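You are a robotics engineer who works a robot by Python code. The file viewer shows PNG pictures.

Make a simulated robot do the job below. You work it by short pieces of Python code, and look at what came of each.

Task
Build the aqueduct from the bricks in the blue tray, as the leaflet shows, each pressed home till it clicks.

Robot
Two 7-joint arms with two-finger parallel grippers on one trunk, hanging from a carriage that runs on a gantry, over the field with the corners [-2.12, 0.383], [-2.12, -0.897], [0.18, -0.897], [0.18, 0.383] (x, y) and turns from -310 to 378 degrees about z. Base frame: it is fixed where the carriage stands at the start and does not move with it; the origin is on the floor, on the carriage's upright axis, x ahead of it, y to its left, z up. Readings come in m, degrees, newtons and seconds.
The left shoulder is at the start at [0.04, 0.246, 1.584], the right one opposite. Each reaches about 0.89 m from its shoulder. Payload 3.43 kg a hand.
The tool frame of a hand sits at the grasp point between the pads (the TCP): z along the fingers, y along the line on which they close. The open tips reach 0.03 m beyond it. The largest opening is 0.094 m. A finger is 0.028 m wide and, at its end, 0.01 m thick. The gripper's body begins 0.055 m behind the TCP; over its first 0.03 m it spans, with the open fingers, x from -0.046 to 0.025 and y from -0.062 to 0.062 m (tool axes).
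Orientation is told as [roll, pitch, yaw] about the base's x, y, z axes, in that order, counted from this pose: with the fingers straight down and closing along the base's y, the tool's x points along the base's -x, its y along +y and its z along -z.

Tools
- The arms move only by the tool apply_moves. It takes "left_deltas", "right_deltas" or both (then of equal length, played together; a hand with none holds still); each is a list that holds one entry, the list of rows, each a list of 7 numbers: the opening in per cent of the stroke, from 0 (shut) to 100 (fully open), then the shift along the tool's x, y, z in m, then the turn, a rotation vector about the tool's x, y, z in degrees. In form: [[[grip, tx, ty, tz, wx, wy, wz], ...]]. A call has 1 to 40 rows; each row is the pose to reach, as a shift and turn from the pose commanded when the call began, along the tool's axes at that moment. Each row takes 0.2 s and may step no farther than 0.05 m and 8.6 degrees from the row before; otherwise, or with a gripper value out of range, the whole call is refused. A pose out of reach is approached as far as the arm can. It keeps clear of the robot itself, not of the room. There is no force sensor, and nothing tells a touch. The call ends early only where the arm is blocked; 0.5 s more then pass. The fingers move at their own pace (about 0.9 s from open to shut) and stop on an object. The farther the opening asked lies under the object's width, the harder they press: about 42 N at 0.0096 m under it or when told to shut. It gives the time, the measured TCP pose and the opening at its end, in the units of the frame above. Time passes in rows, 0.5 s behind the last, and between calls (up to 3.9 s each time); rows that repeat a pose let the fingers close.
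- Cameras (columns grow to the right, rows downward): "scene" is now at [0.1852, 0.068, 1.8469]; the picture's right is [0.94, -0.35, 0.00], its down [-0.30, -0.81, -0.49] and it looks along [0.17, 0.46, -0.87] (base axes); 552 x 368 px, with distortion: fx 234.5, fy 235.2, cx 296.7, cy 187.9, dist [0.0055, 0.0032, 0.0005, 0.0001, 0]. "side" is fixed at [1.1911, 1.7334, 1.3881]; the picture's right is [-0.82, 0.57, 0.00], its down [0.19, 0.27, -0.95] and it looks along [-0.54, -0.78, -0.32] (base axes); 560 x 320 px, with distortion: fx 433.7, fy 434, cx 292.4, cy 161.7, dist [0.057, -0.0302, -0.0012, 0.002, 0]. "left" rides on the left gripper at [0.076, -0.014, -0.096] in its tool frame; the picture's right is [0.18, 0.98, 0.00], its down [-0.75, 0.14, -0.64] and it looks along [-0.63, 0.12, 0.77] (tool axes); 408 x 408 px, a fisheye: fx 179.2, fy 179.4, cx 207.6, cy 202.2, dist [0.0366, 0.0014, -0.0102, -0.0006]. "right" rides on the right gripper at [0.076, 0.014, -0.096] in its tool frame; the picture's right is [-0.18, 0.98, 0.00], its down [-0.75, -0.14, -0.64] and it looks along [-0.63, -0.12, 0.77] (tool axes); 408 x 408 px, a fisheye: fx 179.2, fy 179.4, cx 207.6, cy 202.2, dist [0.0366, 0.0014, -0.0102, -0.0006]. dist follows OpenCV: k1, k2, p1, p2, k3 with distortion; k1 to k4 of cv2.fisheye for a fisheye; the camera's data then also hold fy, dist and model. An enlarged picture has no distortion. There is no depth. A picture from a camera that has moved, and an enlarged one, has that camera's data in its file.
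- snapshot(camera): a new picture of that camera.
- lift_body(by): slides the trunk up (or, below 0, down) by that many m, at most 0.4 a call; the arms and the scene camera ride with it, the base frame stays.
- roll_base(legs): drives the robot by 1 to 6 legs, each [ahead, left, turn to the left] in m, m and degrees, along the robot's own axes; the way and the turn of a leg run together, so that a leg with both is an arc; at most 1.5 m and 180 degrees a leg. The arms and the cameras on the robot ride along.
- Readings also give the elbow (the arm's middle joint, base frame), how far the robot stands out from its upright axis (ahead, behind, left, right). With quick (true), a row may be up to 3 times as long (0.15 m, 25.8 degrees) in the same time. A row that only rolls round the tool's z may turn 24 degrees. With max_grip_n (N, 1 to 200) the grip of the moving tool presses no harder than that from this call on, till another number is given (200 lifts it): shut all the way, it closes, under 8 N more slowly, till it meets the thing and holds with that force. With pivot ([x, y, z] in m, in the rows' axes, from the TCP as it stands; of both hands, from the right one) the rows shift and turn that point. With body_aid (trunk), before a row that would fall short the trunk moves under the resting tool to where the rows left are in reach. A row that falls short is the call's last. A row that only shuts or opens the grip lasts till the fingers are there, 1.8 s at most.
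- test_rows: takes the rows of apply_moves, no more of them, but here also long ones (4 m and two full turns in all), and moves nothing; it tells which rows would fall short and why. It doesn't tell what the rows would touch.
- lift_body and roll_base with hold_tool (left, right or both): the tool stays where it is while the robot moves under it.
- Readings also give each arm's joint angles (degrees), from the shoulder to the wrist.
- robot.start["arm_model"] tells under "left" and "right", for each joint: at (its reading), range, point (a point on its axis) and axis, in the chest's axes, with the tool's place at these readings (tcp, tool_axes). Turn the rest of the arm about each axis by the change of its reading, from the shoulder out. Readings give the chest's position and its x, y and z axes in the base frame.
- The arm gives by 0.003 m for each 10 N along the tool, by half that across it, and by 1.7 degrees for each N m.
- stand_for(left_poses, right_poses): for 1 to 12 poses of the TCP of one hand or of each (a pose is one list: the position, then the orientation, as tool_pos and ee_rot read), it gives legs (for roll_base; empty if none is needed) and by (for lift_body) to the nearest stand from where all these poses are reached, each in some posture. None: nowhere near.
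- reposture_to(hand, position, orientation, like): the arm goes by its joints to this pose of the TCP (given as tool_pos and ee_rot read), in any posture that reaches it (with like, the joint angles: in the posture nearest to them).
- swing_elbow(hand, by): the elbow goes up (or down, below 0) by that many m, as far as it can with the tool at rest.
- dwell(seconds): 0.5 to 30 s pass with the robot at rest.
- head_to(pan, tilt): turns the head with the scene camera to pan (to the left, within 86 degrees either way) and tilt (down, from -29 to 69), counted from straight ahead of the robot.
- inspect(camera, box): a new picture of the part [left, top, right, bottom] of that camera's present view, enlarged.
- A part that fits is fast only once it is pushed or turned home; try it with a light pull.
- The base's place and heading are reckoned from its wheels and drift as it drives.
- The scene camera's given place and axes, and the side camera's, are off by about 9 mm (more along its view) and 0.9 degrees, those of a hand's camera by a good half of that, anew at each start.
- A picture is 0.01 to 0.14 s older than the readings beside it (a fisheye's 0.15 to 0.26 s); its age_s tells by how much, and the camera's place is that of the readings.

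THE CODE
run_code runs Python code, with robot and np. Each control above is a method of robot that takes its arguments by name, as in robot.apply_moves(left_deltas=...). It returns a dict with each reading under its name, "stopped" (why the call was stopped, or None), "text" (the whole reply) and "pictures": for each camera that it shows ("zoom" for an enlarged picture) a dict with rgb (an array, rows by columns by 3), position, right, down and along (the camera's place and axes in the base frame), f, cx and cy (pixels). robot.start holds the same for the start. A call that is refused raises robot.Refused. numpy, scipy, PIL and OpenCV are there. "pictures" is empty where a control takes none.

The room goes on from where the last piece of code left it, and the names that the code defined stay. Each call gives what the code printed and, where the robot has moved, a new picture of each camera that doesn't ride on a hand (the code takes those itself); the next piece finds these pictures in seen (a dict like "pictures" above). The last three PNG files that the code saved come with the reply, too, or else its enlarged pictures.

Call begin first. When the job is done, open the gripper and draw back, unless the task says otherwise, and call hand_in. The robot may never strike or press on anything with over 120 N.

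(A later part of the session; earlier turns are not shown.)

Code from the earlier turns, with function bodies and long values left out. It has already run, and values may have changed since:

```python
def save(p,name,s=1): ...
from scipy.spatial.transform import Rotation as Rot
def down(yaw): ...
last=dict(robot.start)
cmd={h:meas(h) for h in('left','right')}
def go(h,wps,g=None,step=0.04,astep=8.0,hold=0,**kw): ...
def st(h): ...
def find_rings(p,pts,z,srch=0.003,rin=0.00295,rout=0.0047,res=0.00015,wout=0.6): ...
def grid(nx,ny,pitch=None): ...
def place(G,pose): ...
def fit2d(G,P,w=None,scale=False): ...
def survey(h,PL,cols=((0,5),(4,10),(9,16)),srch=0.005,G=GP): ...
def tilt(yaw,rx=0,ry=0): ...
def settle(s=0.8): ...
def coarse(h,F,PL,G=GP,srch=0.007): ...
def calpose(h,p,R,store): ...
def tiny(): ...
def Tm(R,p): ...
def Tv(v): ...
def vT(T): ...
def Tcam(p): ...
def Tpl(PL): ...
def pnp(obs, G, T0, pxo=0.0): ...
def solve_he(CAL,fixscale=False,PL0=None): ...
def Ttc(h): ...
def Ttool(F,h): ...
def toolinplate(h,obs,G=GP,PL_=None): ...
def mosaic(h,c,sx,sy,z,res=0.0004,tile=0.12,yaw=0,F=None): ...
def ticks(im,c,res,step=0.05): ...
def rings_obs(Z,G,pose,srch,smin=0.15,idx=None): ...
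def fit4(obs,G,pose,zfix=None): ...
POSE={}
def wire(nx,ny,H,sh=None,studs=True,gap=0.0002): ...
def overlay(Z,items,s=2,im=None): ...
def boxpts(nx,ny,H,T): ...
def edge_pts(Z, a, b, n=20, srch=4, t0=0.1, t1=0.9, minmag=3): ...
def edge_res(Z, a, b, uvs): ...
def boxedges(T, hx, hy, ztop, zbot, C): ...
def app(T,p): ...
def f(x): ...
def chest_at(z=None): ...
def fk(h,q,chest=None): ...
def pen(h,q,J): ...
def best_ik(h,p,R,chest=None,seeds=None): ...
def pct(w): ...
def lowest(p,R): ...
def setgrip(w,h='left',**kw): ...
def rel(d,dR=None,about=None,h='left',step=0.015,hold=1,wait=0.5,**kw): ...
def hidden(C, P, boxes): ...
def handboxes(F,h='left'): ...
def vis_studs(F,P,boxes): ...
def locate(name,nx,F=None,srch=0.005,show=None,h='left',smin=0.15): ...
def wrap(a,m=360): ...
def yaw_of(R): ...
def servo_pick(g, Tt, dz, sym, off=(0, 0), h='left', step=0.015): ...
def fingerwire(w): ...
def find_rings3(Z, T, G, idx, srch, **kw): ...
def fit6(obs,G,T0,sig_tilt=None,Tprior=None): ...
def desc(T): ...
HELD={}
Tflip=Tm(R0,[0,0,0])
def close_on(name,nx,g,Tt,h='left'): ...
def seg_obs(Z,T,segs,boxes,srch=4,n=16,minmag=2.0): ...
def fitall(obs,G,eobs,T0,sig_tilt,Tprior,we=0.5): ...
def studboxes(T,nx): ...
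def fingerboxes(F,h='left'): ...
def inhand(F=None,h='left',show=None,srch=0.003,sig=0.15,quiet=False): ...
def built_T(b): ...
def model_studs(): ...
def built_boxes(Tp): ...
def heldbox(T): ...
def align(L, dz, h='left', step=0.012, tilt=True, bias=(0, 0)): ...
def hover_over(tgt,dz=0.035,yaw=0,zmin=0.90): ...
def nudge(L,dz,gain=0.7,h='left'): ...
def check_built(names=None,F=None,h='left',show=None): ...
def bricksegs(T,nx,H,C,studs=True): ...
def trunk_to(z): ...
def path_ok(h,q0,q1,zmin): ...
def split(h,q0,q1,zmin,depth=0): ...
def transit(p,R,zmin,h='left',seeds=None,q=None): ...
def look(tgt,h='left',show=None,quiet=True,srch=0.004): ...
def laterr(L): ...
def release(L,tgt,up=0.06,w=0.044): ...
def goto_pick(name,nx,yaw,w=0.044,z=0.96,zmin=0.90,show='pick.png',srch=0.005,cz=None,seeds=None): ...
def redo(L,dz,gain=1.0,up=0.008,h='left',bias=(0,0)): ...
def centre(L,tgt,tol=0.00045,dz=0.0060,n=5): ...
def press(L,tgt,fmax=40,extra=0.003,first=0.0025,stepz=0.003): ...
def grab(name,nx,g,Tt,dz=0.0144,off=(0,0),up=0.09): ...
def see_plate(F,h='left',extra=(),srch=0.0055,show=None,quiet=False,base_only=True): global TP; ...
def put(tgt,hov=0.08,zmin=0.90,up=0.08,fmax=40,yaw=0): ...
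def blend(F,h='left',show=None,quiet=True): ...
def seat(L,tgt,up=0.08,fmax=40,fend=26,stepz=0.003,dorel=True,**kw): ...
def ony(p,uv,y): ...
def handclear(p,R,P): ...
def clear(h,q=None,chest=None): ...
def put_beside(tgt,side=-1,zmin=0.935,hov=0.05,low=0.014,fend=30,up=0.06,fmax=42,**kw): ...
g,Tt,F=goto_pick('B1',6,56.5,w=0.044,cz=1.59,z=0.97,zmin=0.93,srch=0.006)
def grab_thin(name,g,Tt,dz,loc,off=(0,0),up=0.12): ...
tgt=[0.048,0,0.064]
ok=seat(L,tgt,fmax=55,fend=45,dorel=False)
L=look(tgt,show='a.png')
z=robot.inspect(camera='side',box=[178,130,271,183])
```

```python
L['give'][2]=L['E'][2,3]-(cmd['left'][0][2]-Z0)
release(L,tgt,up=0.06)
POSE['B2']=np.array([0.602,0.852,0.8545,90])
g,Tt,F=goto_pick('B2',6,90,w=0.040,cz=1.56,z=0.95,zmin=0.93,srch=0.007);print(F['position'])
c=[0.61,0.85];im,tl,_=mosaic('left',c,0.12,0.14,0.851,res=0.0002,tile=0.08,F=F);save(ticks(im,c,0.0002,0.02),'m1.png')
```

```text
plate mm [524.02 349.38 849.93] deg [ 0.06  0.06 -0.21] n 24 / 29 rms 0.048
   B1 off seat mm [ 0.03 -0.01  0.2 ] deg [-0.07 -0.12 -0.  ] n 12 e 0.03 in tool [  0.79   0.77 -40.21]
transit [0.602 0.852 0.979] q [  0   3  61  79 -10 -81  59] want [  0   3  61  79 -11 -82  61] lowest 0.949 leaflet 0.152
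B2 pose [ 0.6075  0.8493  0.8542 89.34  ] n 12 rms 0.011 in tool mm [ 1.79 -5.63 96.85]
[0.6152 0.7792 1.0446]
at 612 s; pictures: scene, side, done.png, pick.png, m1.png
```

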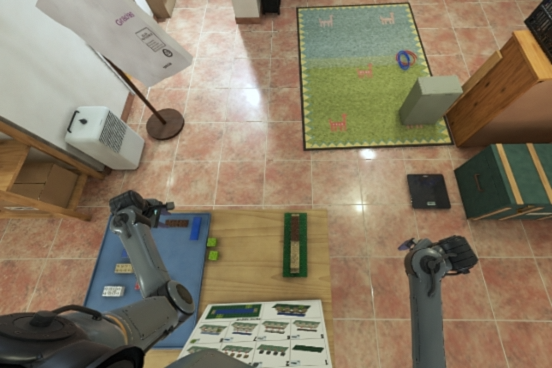

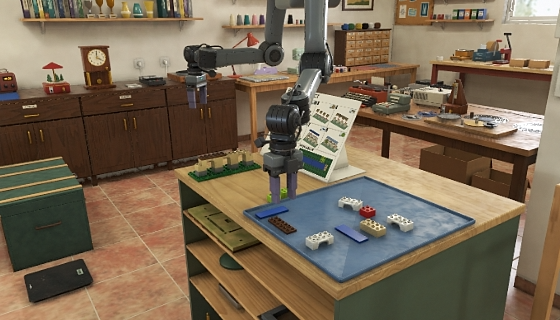

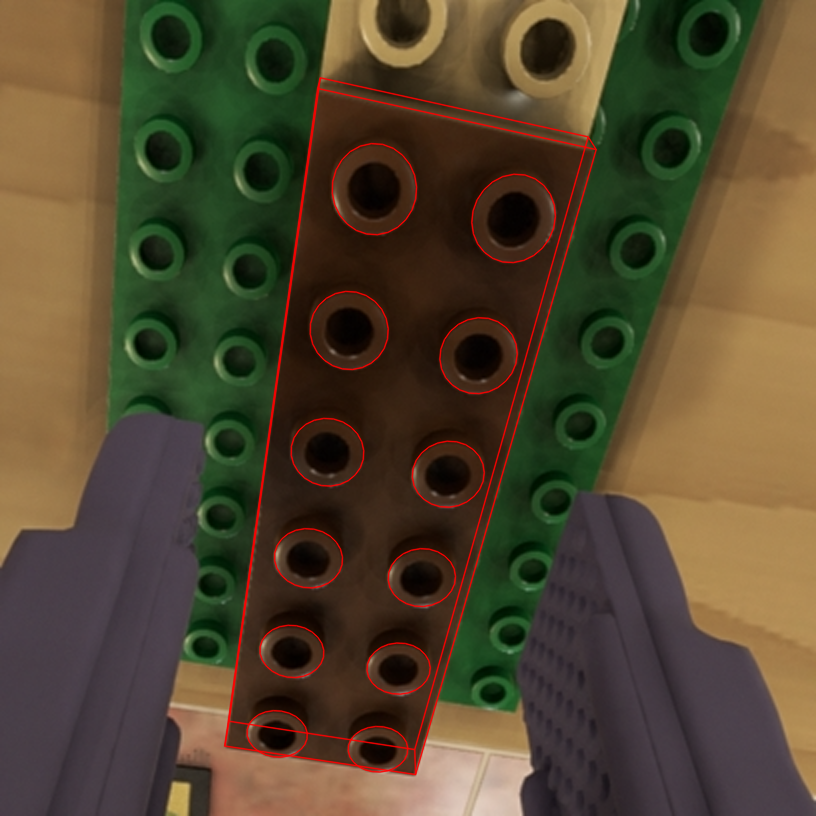

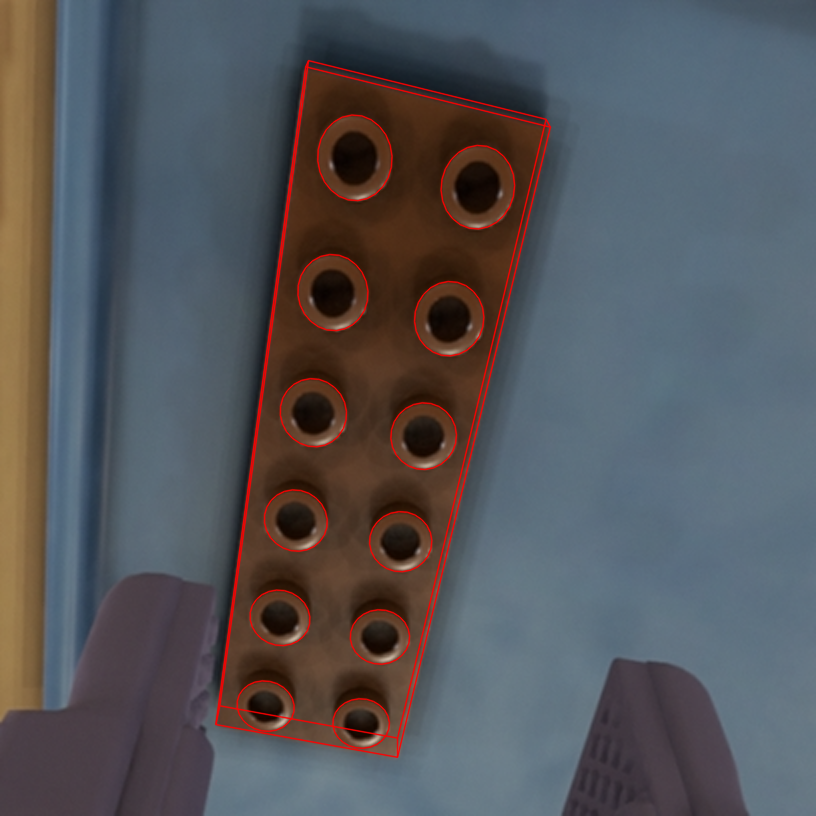

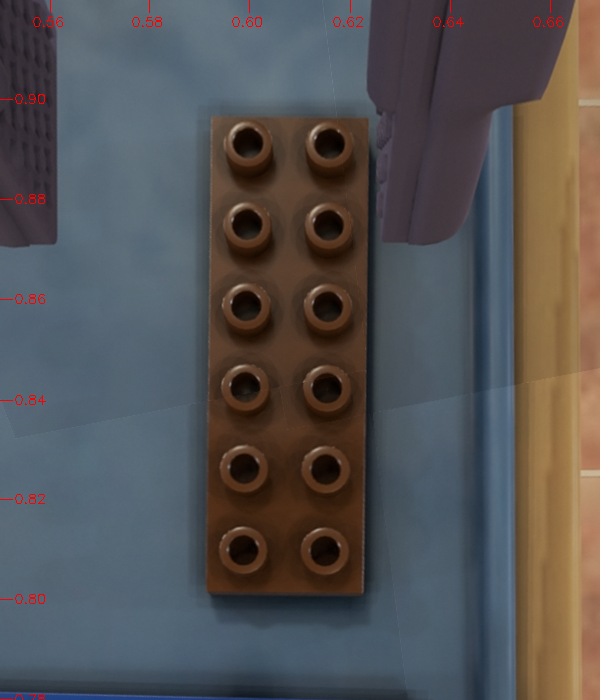

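```python
SIDE=0
def redo(L,dz,gain=1.0,up=0.008,h='left',bias=(0,0)):
    E=L['E'];Rp=L['Tp'][:3,:3];e=Rot.from_matrix(E[:3,:3]).as_rotvec()
    d=Rp@np.array([-gain*(E[0,3]-bias[0]),-gain*(E[1,3]-bias[1]),dz-E[2,3]])
    ed=np.degrees(e);th=0.3 if HELD['nx']==2 else 0.2
    w=np.array([ed[0]*0.7*(abs(ed[0])>0.3),ed[1]*0.7*(abs(ed[1])>th),ed[2]*(0.5 if abs(ed[2])<0.4 else 0.9)])
    dR=Rot.from_rotvec(-Rp@w,degrees=True).as_matrix();p,R=cmd[h];about=p+(L['Tb'][:3,3]-L['Tt'][:3,3])
    p2=about+dR@(p-about)+d;R2=dR@R;s=Rp@np.array(SIDE if np.ndim(SIDE) else [SIDE,0,0],float)
    a=p2+s*0.0018+[0,0,up]
    wps=[(a,R2),(a,R2)]
    if np.any(SIDE): wps=[(p+[0,0,0.003],R)]+wps+[(p2+s*0.0014+[0,0,0.0027],R2),(p2+s*0.0002+[0,0,0.0017],R2)]
    go(h,wps+[(p2,R2)],step=0.003,hold=1);settle(0.5)
grab_thin('B2',g,Tt,0.0205,lambda:locate('B2',6))
tgt=[-0.048,0,0.064]
trunk_to(1.59);hover_over(np.array(tgt)+[-0.002,0,0],0.05,zmin=0.935)
L=look(tgt,quiet=False)
SIDE=-1
ok=seat(L,tgt,fmax=55,fend=47,dorel=True);print(ok);SIDE=0
z=robot.inspect(camera='side',box=[178,130,271,183]);save(z['pictures']['zoom'],'z1.png',2)
```

```text
B2 pose [ 0.6078  0.8503  0.856  89.3395] n 12 rms 0.029 in tool mm [ 0.52  0.45 38.89]
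B2 pose [ 0.6074  0.8501  0.8544 89.2973] n 12 rms 0.038 in tool mm [-0.25 -0.62 24.36]
B2 pose [ 0.6083  0.8492  0.8541 89.318 ] n 12 rms 0.035 in tool mm [-0.1  -0.18 20.67]
before  mm [  0.1   -0.18 -20.67] deg [-0.26 -0.08 -0.06] w 0.0306
in hand mm [  0.35   0.23 -20.94] deg [-0.36 -0.47  0.29] rings [0.05 0.06 0.08 0.09 0.05 0.05 0.08 0.07 0.02 0.01 0.03 0.05] edges [0.03, -0.03, 0.0, 0.03, -0.03] w 0.0306
transit [0.474 0.349 0.985] q [-11   8 -34  97  -2 -83  57] want [-12   8 -33  97   0 -83  54] lowest 0.955 leaflet 0.127
in hand mm [  0.41   0.24 -21.05] deg [-0.51 -0.41  0.25] rings [0.06 0.09 0.04 0.08 0.04 0.03 0.09 0.09 0.01 0.03 0.06 0.03] edges [-0.32, -0.0, 0.03, 0.01, -0.28] w 0.0306
plate mm [522.24 349.52 849.95] deg [ 0.08  0.23 -0.29] n 15 / 15 rms 0.040
brick-seat mm [-1.61 -1.09 49.04] deg [-0.45 -0.79  0.08] | hand [  0.4   0.2 -21. ] | give [-0.6 -0.7  0. ] | plate [522.2 349.5 849.9] -0.29
brick-seat mm [ 0.16  0.09 16.73] deg [-0.46  0.42  0.1 ] | hand [  0.4   0.2 -21. ] | give [-0.5 -0.9  0.4] | plate [522.1 349.9 849.7] -0.23
brick-seat mm [ 0.04 -0.1   6.77] deg [ 0.22 -0.24  0.13] | hand [  0.4   0.2 -21. ] | give [-0.1 -1.   0.3] | plate [522.9 349.  850.4] -0.28
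brick-seat mm [0.09 0.14 3.49] deg [ 0.11  0.19 -0.13] | hand [  0.3   0.2 -20.9] | give [-0.3 -0.8  1.9] | plate [523.3 350.  850.5] -0.32
brick-seat mm [-0.15 -0.13  3.25] deg [ 0.34 -0.06 -0.1 ] | hand [  0.3   0.2 -20.9] | give [-0.2 -0.9  4.6] | plate [523.4 350.  850.3] -0.34
brick-seat mm [-0.12 -0.12  3.07] deg [ 0.39  0.01 -0.1 ] | hand [  0.3   0.2 -20.9] | give [ 0.3 -1.2  7.2] | plate [523.2 349.9 850.2] -0.31
brick-seat mm [-0.11 -0.13  2.67] deg [ 0.36  0.14 -0.1 ] | hand [  0.3   0.2 -20.9] | give [ 0.4 -1.7 10.2] | plate [523.1 348.8 850.9] -0.3
brick-seat mm [ 0.03 -0.    0.67] deg [ 0.13  0.58 -0.09] | hand [  0.2   0.2 -20.7] | give [-0.5 -1.  10.7] | plate [522.  349.9 851.6] -0.19
brick-seat mm [-0.14 -0.12  0.12] deg [ 0.32 -0.39 -0.09] | hand [  0.3   0.2 -20.8] | give [-0.4 -1.  12.5] | plate [522.5 350.  850. ] -0.29
brick-seat mm [-0.12 -0.15 -0.03] deg [ 0.17 -0.45 -0.11] | hand [  0.3   0.3 -20.7] | give [-0.1 -1.4 14.9] | plate [522.7 349.4 851.2] -0.29
home, pressed with about 49 N
plate mm [523.24 350.95 850.44] deg [ 0.18 -0.06 -0.45] n 25 / 25 rms 0.051
   B2 off seat mm [0.21 0.07 0.  ] deg [-0.12 -0.06 -0.11] n 12 e 0.04 in tool [  1.38   0.29 -41.45]
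True
at 647 s; pictures: scene, side, held.png, done.png, z1.png
```

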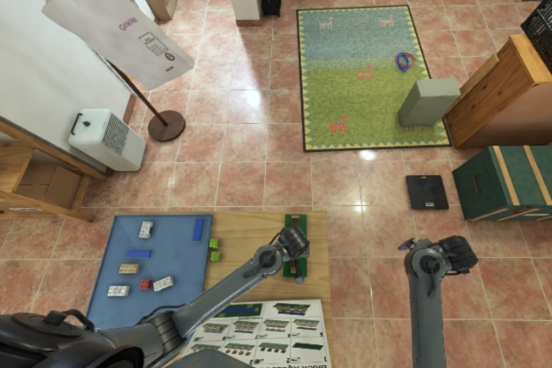

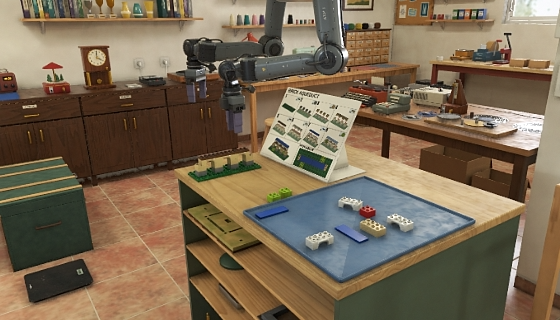

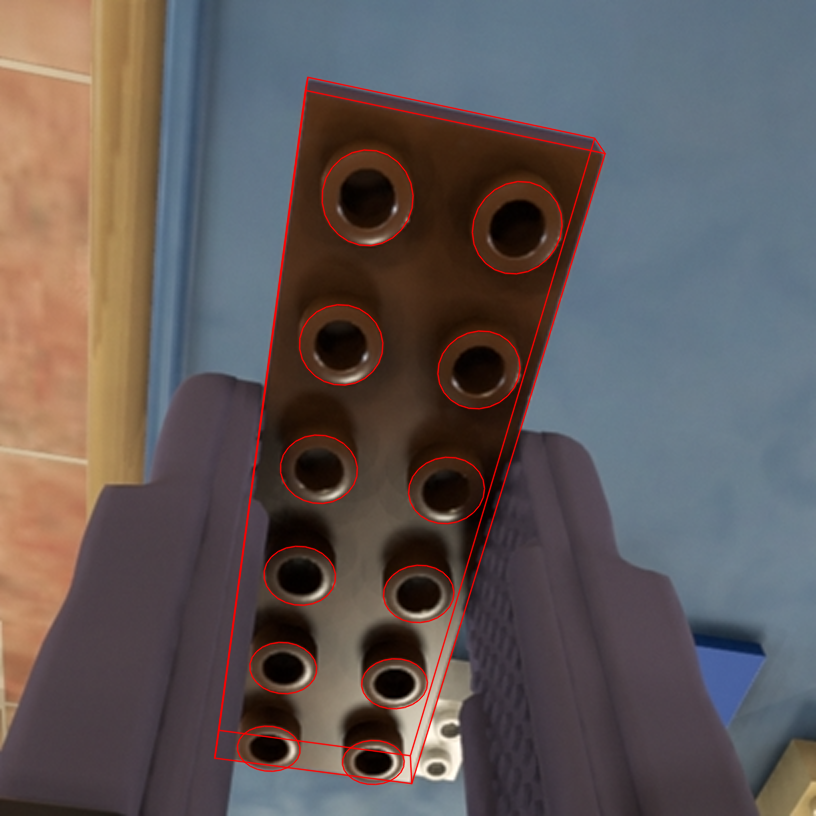

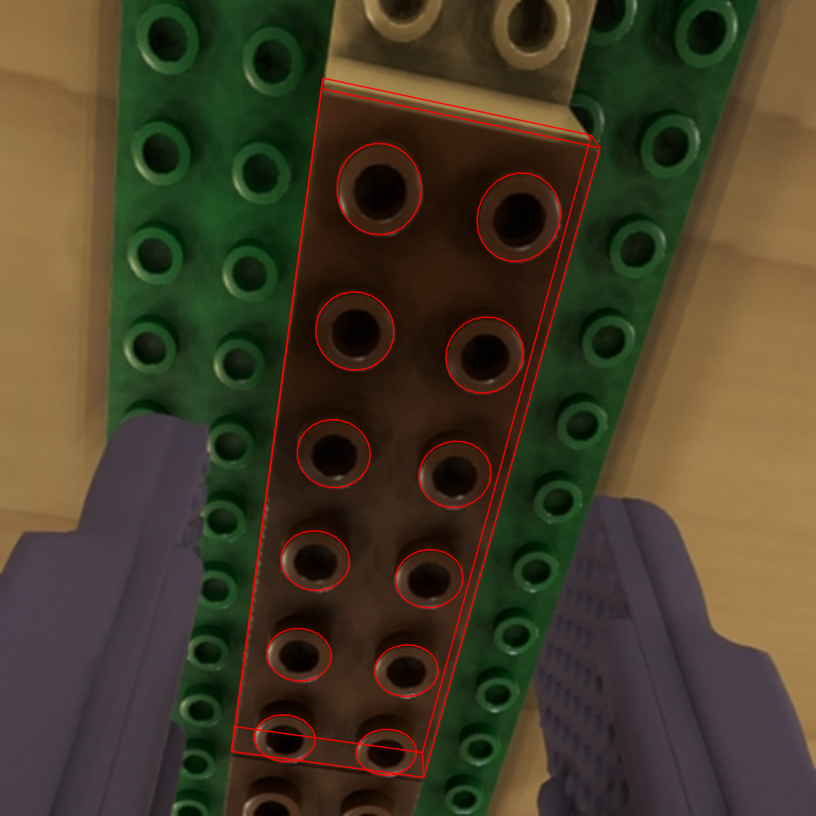

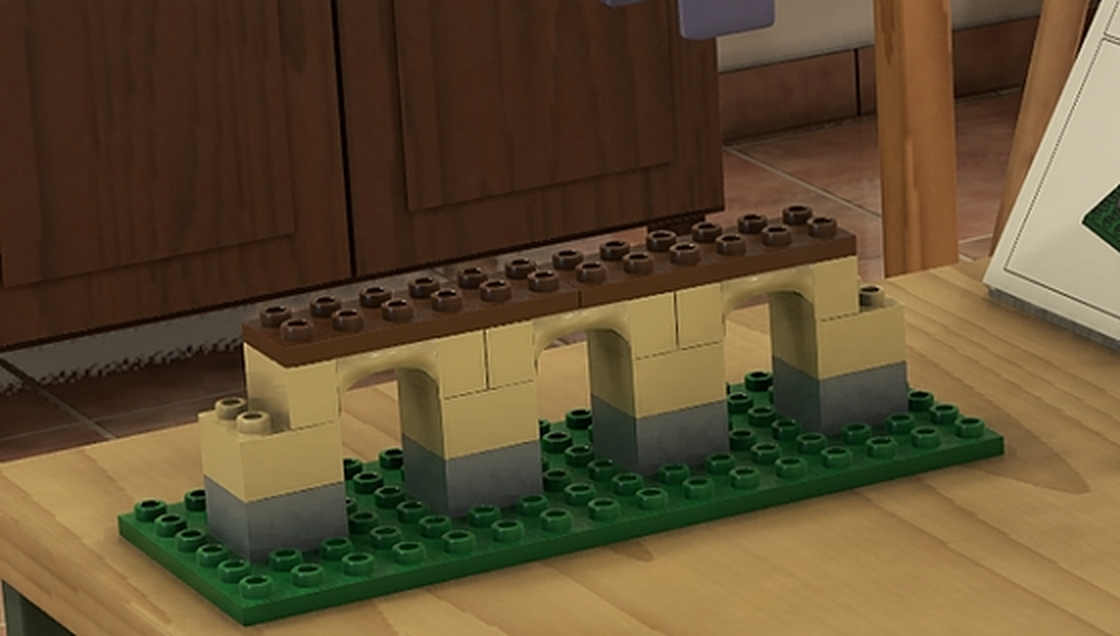

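```python
g,Tt,F=goto_pick('W1',4,-1.7,w=0.042,cz=1.53,z=0.95,zmin=0.945)
grab('W1',4,g,Tt,dz=0.0145,up=0.075)
tgt=[0.064,0,0.0832]
trunk_to(1.59);hover_over(tgt,0.05,zmin=0.95)
L=look(tgt,quiet=False)
print(seat(L,tgt,fend=30,up=0.06))
```

```text
transit [0.585 0.985 1.008] q [  4  16  73  66  -3 -83 -52] want [  5  16  73  66   0 -83 -55] lowest 0.963 leaflet 0.126
W1 pose [ 0.5845  0.9847  0.866  -1.7016] n 8 rms 0.009 in tool mm [-1.14  0.12 83.24]
W1 pose [ 0.5849  0.9844  0.867  -1.8144] n 8 rms 0.024 in tool mm [ 1.21  0.45 37.22]
W1 pose [ 0.5847  0.9842  0.8687 -1.7472] n 8 rms 0.035 in tool mm [-0.6   0.16 14.35]
before  mm [  0.6    0.16 -14.35] deg [ 0.11  0.2  -0.19] w 0.0308
in hand mm [  0.79   0.1  -14.18] deg [-0.09  0.05 -0.06] rings [0.05 0.05 0.08 0.04 0.08 0.1  0.03 0.05] edges [0.04, -0.17, 0.31, 0.06, -0.09, -0.06, 0.04] w 0.0308
transit [0.586 0.35  0.998] q [ -1   1 -19  87 -12 -85  50] want [ -1   2 -18  87 -15 -85  54] lowest 0.951 leaflet 0.160
in hand mm [  0.83   0.11 -14.13] deg [-0.14 -0.01 -0.04] rings [0.06 0.05 0.14 0.06 0.06 0.11 0.07 0.07] edges [-0.09, -0.17, 0.31, 0.04, -0.12, -0.07, 0.05] w 0.0308
plate mm [523.7  349.86 851.79] deg [ 0.   -0.02 -0.22] n 31 / 31 rms 0.072
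brick-seat mm [-0.46  0.38 50.02] deg [-0.11  0.04 -0.1 ] | hand [  0.8   0.1 -14.1] | give [0.2 0.2 0.4] | plate [523.7 349.9 851.8] -0.22
brick-seat mm [-0.69  1.03 15.93] deg [-0.19  0.04  0.02] | hand [  0.8   0.1 -14.1] | give [ 0.3  1.3 -0.1] | plate [524.7 349.8 851.5] -0.45
brick-seat mm [ 0.44 -1.04  7.77] deg [-0.24  0.07  0.01] | hand [  0.8   0.1 -14.1] | give [0.1 0.3 0.1] | plate [522.9 349.2 850.7] -0.42
brick-seat mm [0.61 0.18 7.81] deg [-0.24  0.09  0.04] | hand [  0.8   0.1 -14.1] | give [ 0.5  0.2 -0.2] | plate [524.  349.3 850.8] -0.35
brick-seat mm [-0.71 -0.93  4.5 ] deg [-0.12 -0.16  0.05] | hand [  0.8   0.1 -14.1] | give [-0.  -1.3  2. ] | plate [523.8 348.6 850. ] -0.48
   not in the lead-in
brick-seat mm [1.2  0.55 4.49] deg [-0.28 -0.1  -0.01] | hand [  0.8   0.1 -14.1] | give [-0.1 -0.1  2. ] | plate [522.1 349.1 850.3] -0.3
   not in the lead-in
brick-seat mm [-0.66 -1.06  4.46] deg [ 0.04 -0.2   0.07] | hand [  0.8   0.1 -14.1] | give [-0.2 -0.8  2.4] | plate [523.  350.  850.5] -0.41
   not in the lead-in
brick-seat mm [-0.02 -0.06  3.55] deg [-0.22 -0.08  0.05] | hand [  0.8   0.1 -14.1] | give [ 0.9 -0.8  2.4] | plate [525.  349.7 851.8] -0.44
brick-seat mm [ 0.1  -0.1   1.39] deg [-0.26  0.01  0.06] | hand [  0.8   0.1 -14.1] | give [ 0.2 -0.   2.4] | plate [523.2 349.2 852.2] -0.55
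brick-seat mm [-0.12  0.09  0.34] deg [-0.3  -0.24  0.04] | hand [  0.8   0.1 -14.1] | give [ 0.5 -0.1  3.7] | plate [523.3 349.4 850.7] -0.41
brick-seat mm [-0.04  0.07  0.32] deg [-0.27 -0.17  0.04] | hand [  0.8   0.1 -14.1] | give [ 0.6 -0.2  8.6] | plate [523.5 349.4 850.6] -0.42
home, pressed with about 30 N
plate mm [523.01 349.36 850.87] deg [ 0.02  0.09 -0.38] n 29 / 30 rms 0.053
   W1 off seat mm [ 0.24 -0.11  0.04] deg [-0.03 -0.15  0.03] n 8 e 0.06 in tool [  1.88   0.56 -34.77]
True
at 691 s; pictures: scene, side, pick.png, held.png, done.png
```

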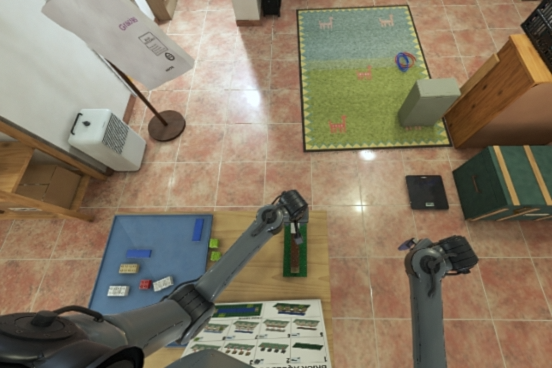

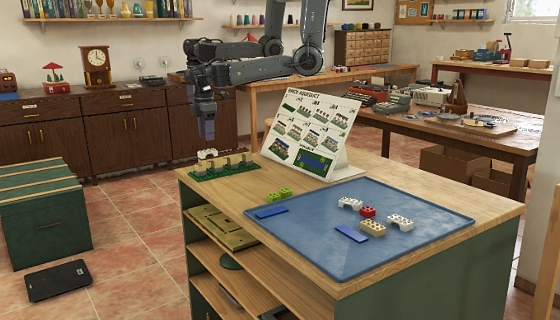

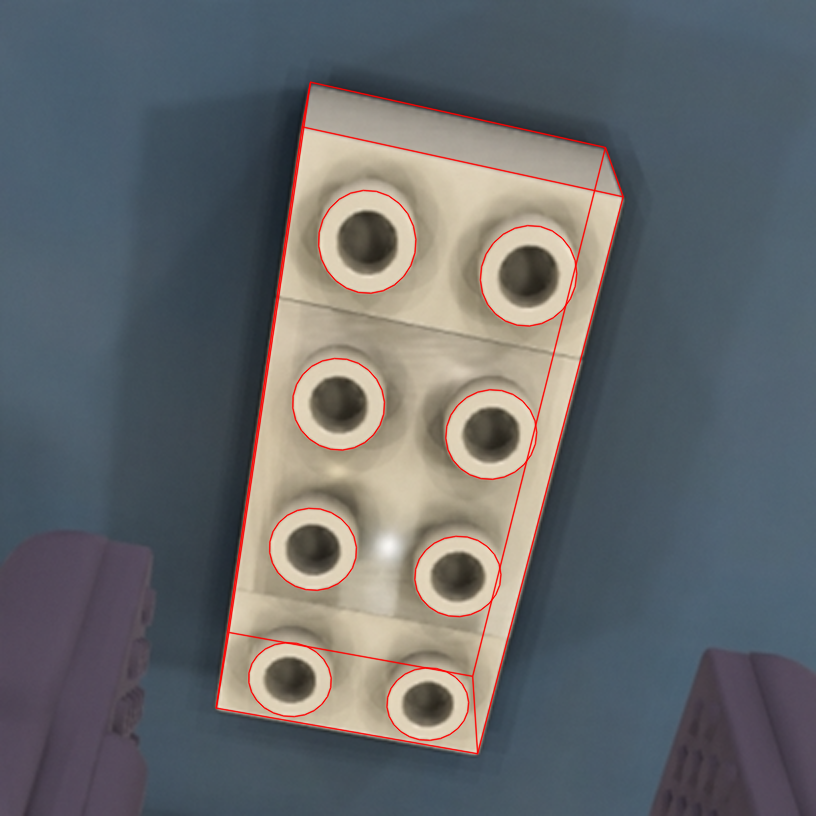

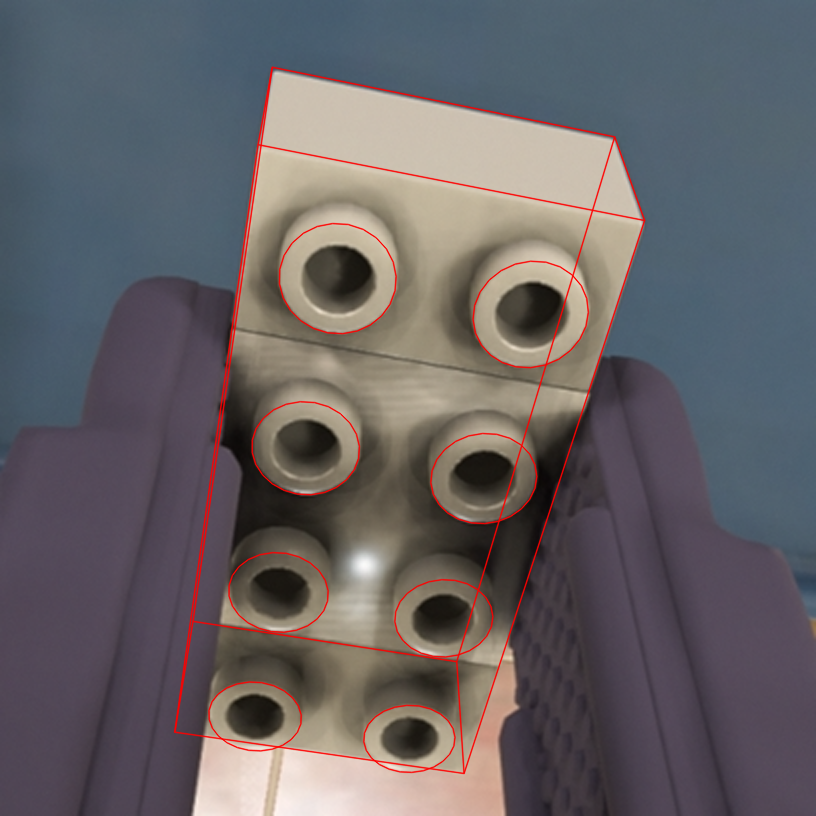

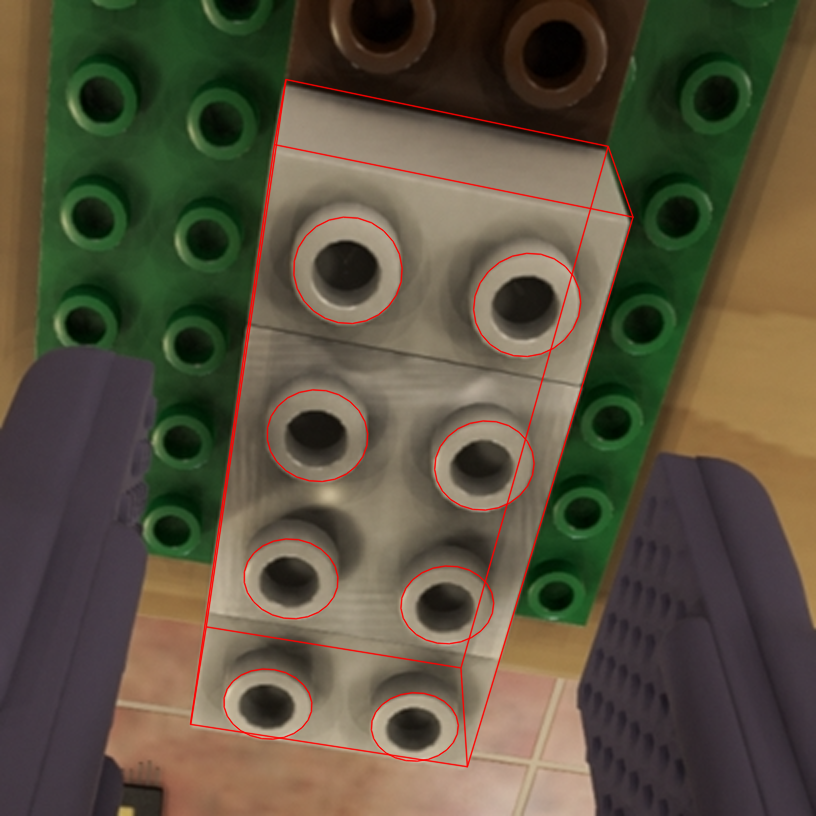

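```python
def seat(L,tgt,up=0.08,fmax=40,fend=26,stepz=0.003,dorel=True,**kw):
    h='left'
    if L['E'][2,3]>0.02: align(L,0.016,tilt=True);L=look(tgt)
    redo(L,0.0075,gain=0.75);L=look(tgt)
    if laterr(L)>0.0012: redo(L,0.0075,gain=0.45);L=look(tgt)
    z0=cmd[h][0][2]-L['E'][2,3];ok=False
    force=lambda L:(L['E'][2,3]-(cmd[h][0][2]-z0))/0.0003
    for k in range(8):
        redo(L,L['E'][2,3]+(z0+0.0023-cmd[h][0][2]),gain=0.35,up=0.009);L=look(tgt)
        if laterr(L)>0.00065 or L['E'][2,3]>0.0041: print('   not in the lead-in');continue
        while L['E'][2,3]>0.0006 and laterr(L)<0.0009 and force(L)+stepz/0.0003<fmax+5:
            rel([0,0,-stepz],step=0.002);L=look(tgt)
        if L['E'][2,3]<=0.0006: ok=True;break
        print('   not home at %.0f N'%force(L))
        if laterr(L)<0.0006 and L['E'][2,3]<0.003: break
    globals()['LL']=L;globals()['Z0']=z0
    if not ok: return False
    rel([0,0,-max(0.002,(fend-force(L))*0.0003)],step=0.002);L=look(tgt);print('home, pressed with about %.0f N'%force(L))
    L['give'][2]=force(L)*0.0003;globals()['LL']=L
    if dorel: release(L,tgt,up=up,**kw)
    return True
g,Tt,F=goto_pick('W2',4,89.3,w=0.042,cz=1.53,z=0.95,zmin=0.955)
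grab('W2',4,g,Tt,dz=0.0145,up=0.085)
print(put_beside([0.0,0,0.0832],zmin=0.96,hov=0.055))
```

```text
transit [0.349 1.036 1.007] q [ -2   9 104  76  -1 -85   7] want [ -2   9 104  76   0 -85   6] lowest 0.960 leaflet 0.156
W2 pose [ 0.3496  1.0348  0.868  89.2804] n 8 rms 0.008 in tool mm [-0.17 -0.   81.17]
W2 pose [ 0.3505  1.0354  0.8684 89.3009] n 8 rms 0.022 in tool mm [-1.59 -0.28 37.29]
W2 pose [ 0.349   1.0342  0.8682 89.355 ] n 8 rms 0.041 in tool mm [ 1.57  0.23 14.85]
before  mm [ -1.57   0.23 -14.85] deg [-0.37  0.01 -0.31] w 0.0309
in hand mm [ -1.28   0.19 -15.16] deg [-0.46 -0.23 -0.09] rings [0.08 0.04 0.1  0.07 0.08 0.07 0.07 0.06] edges [-0.02, -0.19, 0.29, 0.05, -0.09, -0.05, 0.06] w 0.0309
transit [0.523 0.349 1.004] q [ -8   4 -28  96   7 -86  42] want [ -8   4 -27  96   0 -86  47] lowest 0.965 leaflet 0.131
in hand mm [ -1.21   0.17 -15.21] deg [-0.55 -0.18 -0.13] rings [0.04 0.05 0.11 0.04 0.13 0.1  0.06 0.03] edges [-0.03, -0.17, 0.29, 0.05, -0.12, -0.06, 0.07] w 0.0309
plate mm [524.9  349.73 850.83] deg [ 0.05  0.1  -0.42] n 27 / 28 rms 0.060
brick-seat mm [-3.23 -0.48 55.1 ] deg [-0.61 -0.46  0.31] | hand [ -1.2   0.2 -15.2] | give [ 0.7 -0.4  0.9] | plate [524.9 349.7 850.8] -0.42
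brick-seat mm [-3.18  0.19 28.68] deg [ 0.03  0.06 -0.15] | hand [ -1.3   0.2 -15. ] | give [0.4 0.6 2.1] | plate [524.8 350.7 850.9] -0.41
brick-seat mm [-2.06 -1.21 14.23] deg [ 0.04 -0.01 -0.16] | hand [ -1.3   0.2 -15. ] | give [-0.6 -1.4  1.8] | plate [524.3 350.3 850.6] -0.39
brick-seat mm [-0.33  0.13  6.66] deg [ 0.    0.09 -0.14] | hand [ -1.3   0.2 -15. ] | give [ 0.3 -1.4  0.9] | plate [524.1 349.1 850.4] -0.46
brick-seat mm [-1.06 -0.02  4.67] deg [-0.09 -0.27 -0.1 ] | hand [ -1.3   0.2 -15. ] | give [-0.6 -0.9  3.7] | plate [524.4 349.8 850.7] -0.51
   not in the lead-in
brick-seat mm [-0.03 -0.12  3.48] deg [-0.02  0.02 -0.06] | hand [ -1.3   0.2 -15. ] | give [ 1.2 -1.9  2.7] | plate [525.4 348.7 850.5] -0.41
brick-seat mm [-0.02 -0.14  2.59] deg [ 0.04  0.08 -0.07] | hand [ -1.3   0.2 -15. ] | give [ 0.7 -1.8  4.9] | plate [524.5 348.9 850.5] -0.41
brick-seat mm [0.11 0.06 0.58] deg [-0.26  0.1  -0.09] | hand [ -1.3   0.2 -15. ] | give [ 0.1 -0.6  5.1] | plate [523.8 349.3 850.2] -0.46
brick-seat mm [ 0.06 -0.09  0.44] deg [-0.1  -0.02 -0.08] | hand [ -1.3   0.2 -15. ] | give [ 0.1 -0.7  9.7] | plate [523.8 349.1 850.3] -0.45
home, pressed with about 30 N
plate mm [525.13 350.28 850.56] deg [-0.03 -0.03 -0.22] n 34 / 34 rms 0.043
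   W2 off seat mm [ 0.41 -0.26  0.  ] deg [ 0.08 -0.15 -0.12] n 8 e 0.05 in tool [ -0.56  -0.51 -37.29]
True
at 730 s; pictures: scene, side, pick.png, held.png, done.png
```

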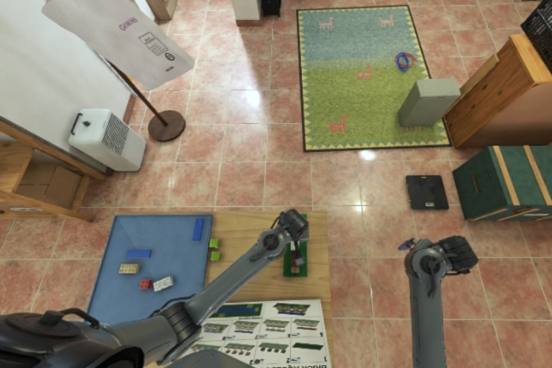

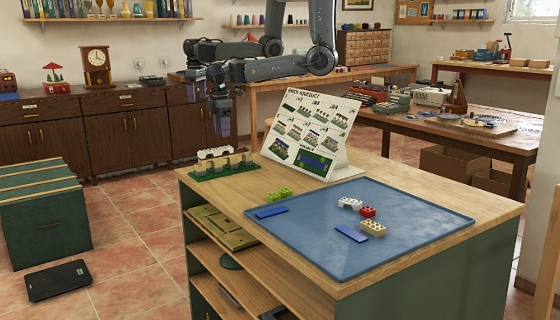

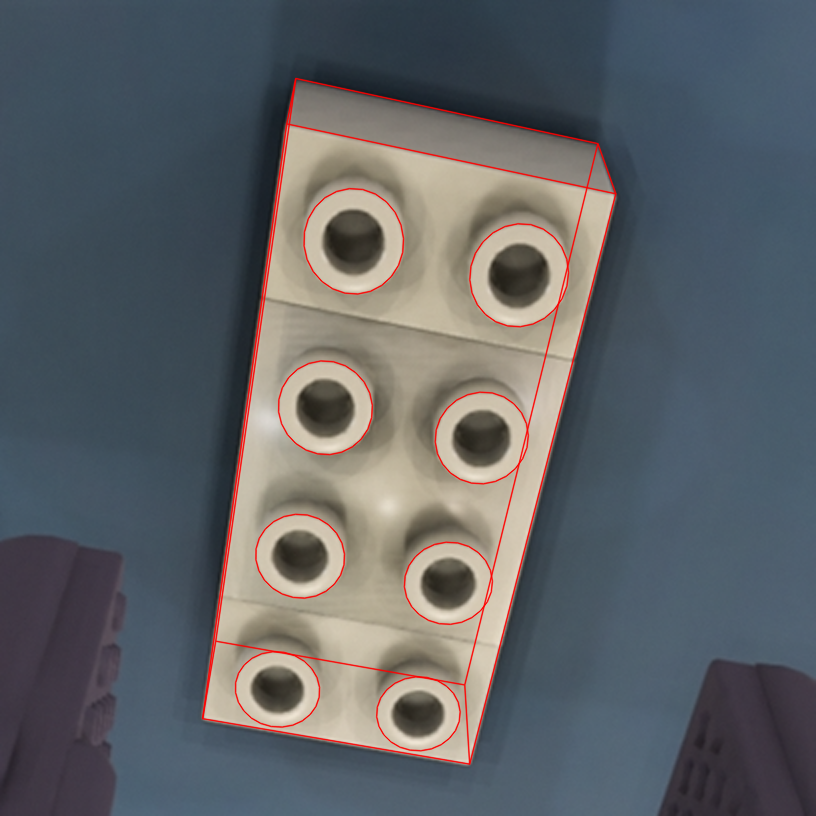

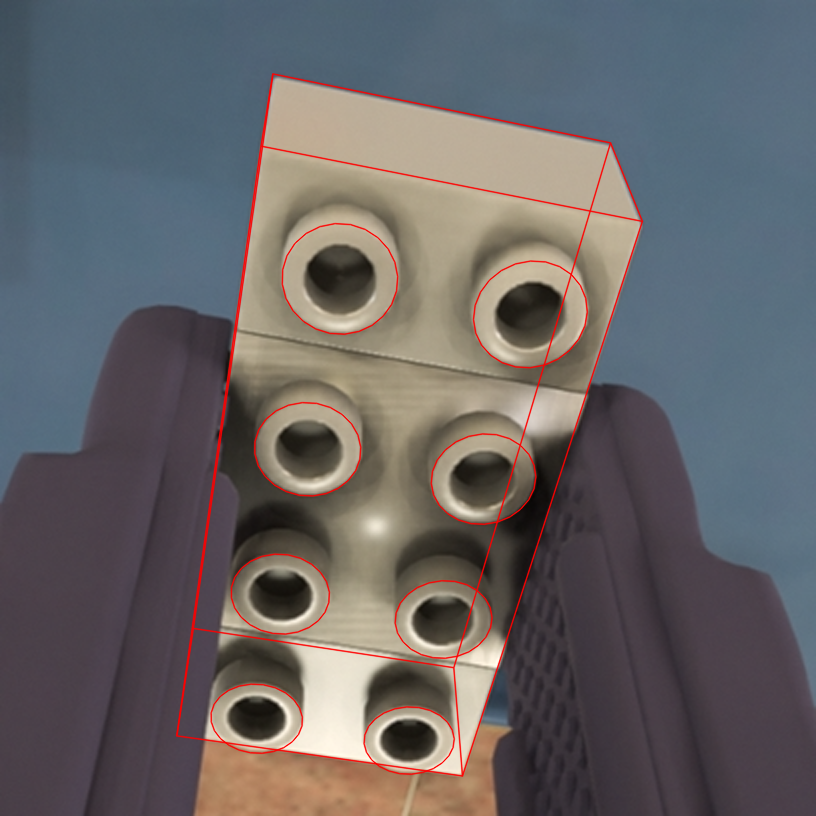

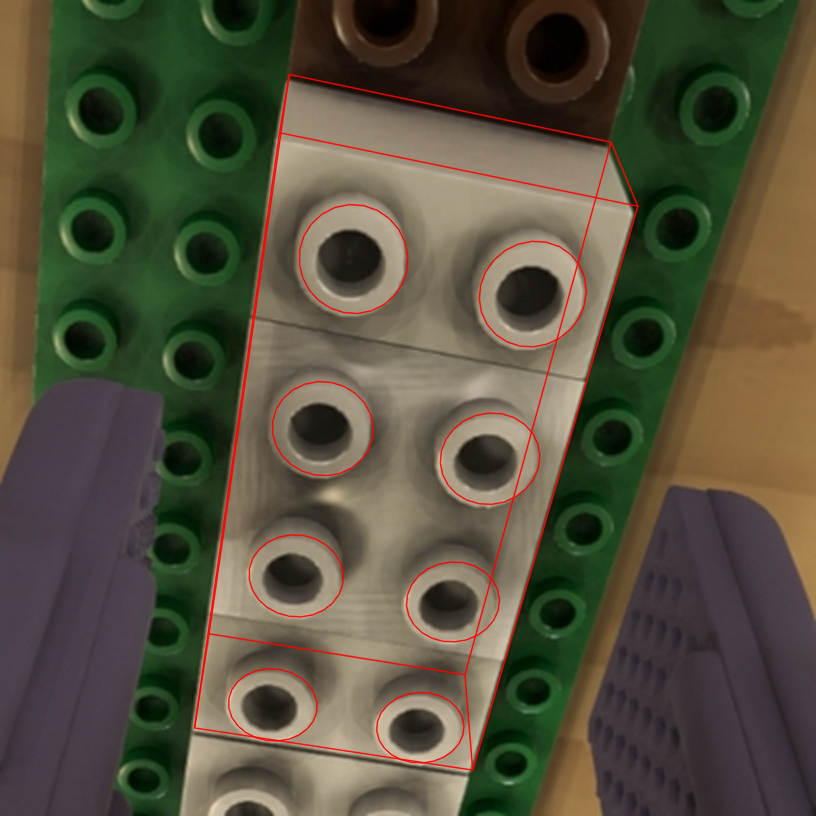

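```python
transit([0.50,0.66,1.02],down(-20),0.96)
g,Tt,F=goto_pick('W3',4,-67.5,w=0.042,cz=1.59,z=0.97,zmin=0.91,seeds=[[-34,4,53,79,-47,-49,-55]])
st('left')
grab('W3',4,g,Tt,dz=0.0145,up=0.09);st('left')
transit([0.50,0.66,1.02],down(-20),0.91)
print(put_beside([-0.064,0,0.0832],zmin=0.96,hov=0.055))
z=robot.inspect(camera='side',box=[178,130,271,183]);save(z['pictures']['zoom'],'z1.png',2)
```

```text
transit [0.5  0.66 1.02] q [-21 -11  44 110 -66 -83  21] want [-21 -10  44 109 -70 -82  25] lowest 0.978 leaflet 0.105
transit [0.373 0.867 0.967] q [-46  11  47  91 -58 -44 -31] want [-46  11  47  91 -58 -44 -31] lowest 0.935 leaflet 0.106
W3 pose [  0.3728   0.866    0.8673 112.5208] n 8 rms 0.006 in tool mm [-0.13 -0.05 99.66]
left pos [0.3736 0.8665 0.9665] rpy [ -0.1   0.1 -67.6] err mm [0. 0. 0.] w 0.044 q [-45.8, 11.2, 46.6, 90.8, -58.1, -43.7, -30.6] elb [0.1207, 0.7534, 1.344]
W3 pose [  0.3724   0.8668   0.8676 112.54  ] n 8 rms 0.020 in tool mm [ 0.77  0.19 37.13]
W3 pose [  0.3726   0.8665   0.868  112.5327] n 8 rms 0.031 in tool mm [-0.39 -0.12 14.79]
before  mm [  0.39  -0.12 -14.79] deg [-0.31  0.06  0.12] w 0.0309
in hand mm [  0.41   0.2  -14.75] deg [-0.27 -0.15  0.34] rings [0.03 0.05 0.08 0.06 0.12 0.09 0.09 0.02] edges [-0.13, -0.21, 0.04, 0.05, -0.07, -0.05, 0.06] w 0.0309
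left pos [0.3725 0.8673 0.9721] rpy [  0.4  -0.1 -67.5] err mm [-0.6  0.1  0.9] w 0.0309 q [-46.7, 11.2, 46.8, 91.9, -58.4, -43.0, -29.9] elb [0.1183, 0.756, 1.3492]
transit [0.5  0.66 1.02] q [-21 -10  44 109 -69 -82  25] want [-21 -10  44 109 -70 -82  26] lowest 0.939 leaflet 0.107
transit [0.459 0.35  1.003] q [-13   9 -36 102   5 -85  52] want [-13   9 -35 101   0 -85  56] lowest 0.973 leaflet 0.106
in hand mm [  0.48   0.19 -14.74] deg [-0.54 -0.14  0.22] rings [0.06 0.06 0.11 0.06 0.06 0.11 0.07 0.07] edges [-0.23, -0.17, 0.31, 0.05, -0.11, -0.05, 0.05] w 0.0309
plate mm [523.72 348.75 850.33] deg [ 0.11  0.16 -0.12] n 19 / 19 rms 0.042
brick-seat mm [-1.79  0.48 54.48] deg [-0.9  -0.23 -0.26] | hand [  0.5   0.2 -14.7] | give [-0.4 -0.4  0.2] | plate [523.7 348.8 850.3] -0.12
brick-seat mm [-3.25 -0.01 28.79] deg [ 0.13 -0.22 -0.24] | hand [  0.5   0.2 -14.7] | give [-0.8 -0.2  1.3] | plate [524.7 348.8 850.4] -0.07
brick-seat mm [-1.89 -0.88 13.58] deg [0.35 0.06 0.28] | hand [  0.5   0.2 -14.7] | give [ 0.3 -1.   0.8] | plate [525.  349.5 850.7] -0.13
brick-seat mm [-0.49  0.06  7.53] deg [-0.08  0.13  0.27] | hand [  0.5   0.2 -14.7] | give [-0.2 -0.3  0.3] | plate [524.6 349.2 849.1] -0.19
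brick-seat mm [-0.05  0.7   4.52] deg [-0.24 -0.22  0.36] | hand [  0.5   0.2 -14.7] | give [-0.7  1.2  3.6] | plate [524.6 350.7 851.4] -0.15
   not in the lead-in
brick-seat mm [-0.14 -0.14  3.61] deg [-0.11  0.07 -0.09] | hand [  0.5   0.2 -14.7] | give [-0.   0.6  1.8] | plate [524.8 350.1 849.7] -0.39
brick-seat mm [-0.14 -0.21  2.17] deg [-0.05  0.09 -0.08] | hand [  0.5   0.2 -14.7] | give [0.  1.  4.4] | plate [525.1 350.2 851.6] -0.26
brick-seat mm [-0.22 -0.25  0.51] deg [-0.01 -0.1  -0.07] | hand [  0.5   0.2 -14.8] | give [-0.2  1.2  5.9] | plate [524.9 351.2 851. ] -0.15
brick-seat mm [-0.18 -0.19  0.25] deg [-0.09 -0.32 -0.08] | hand [  0.5   0.2 -14.8] | give [-0.4  0.6 10. ] | plate [524.6 349.9 850.2] -0.3
home, pressed with about 29 N
plate mm [525.09 350.38 850.29] deg [ 0.04  0.05 -0.23] n 23 / 23 rms 0.043
   W3 off seat mm [ 0.41  0.03 -0.07] deg [-0.1  -0.03 -0.19] n 8 e 0.07 in tool [  1.01   0.08 -35.29]
True
at 769 s; pictures: scene, side, held.png, done.png, z1.png
```

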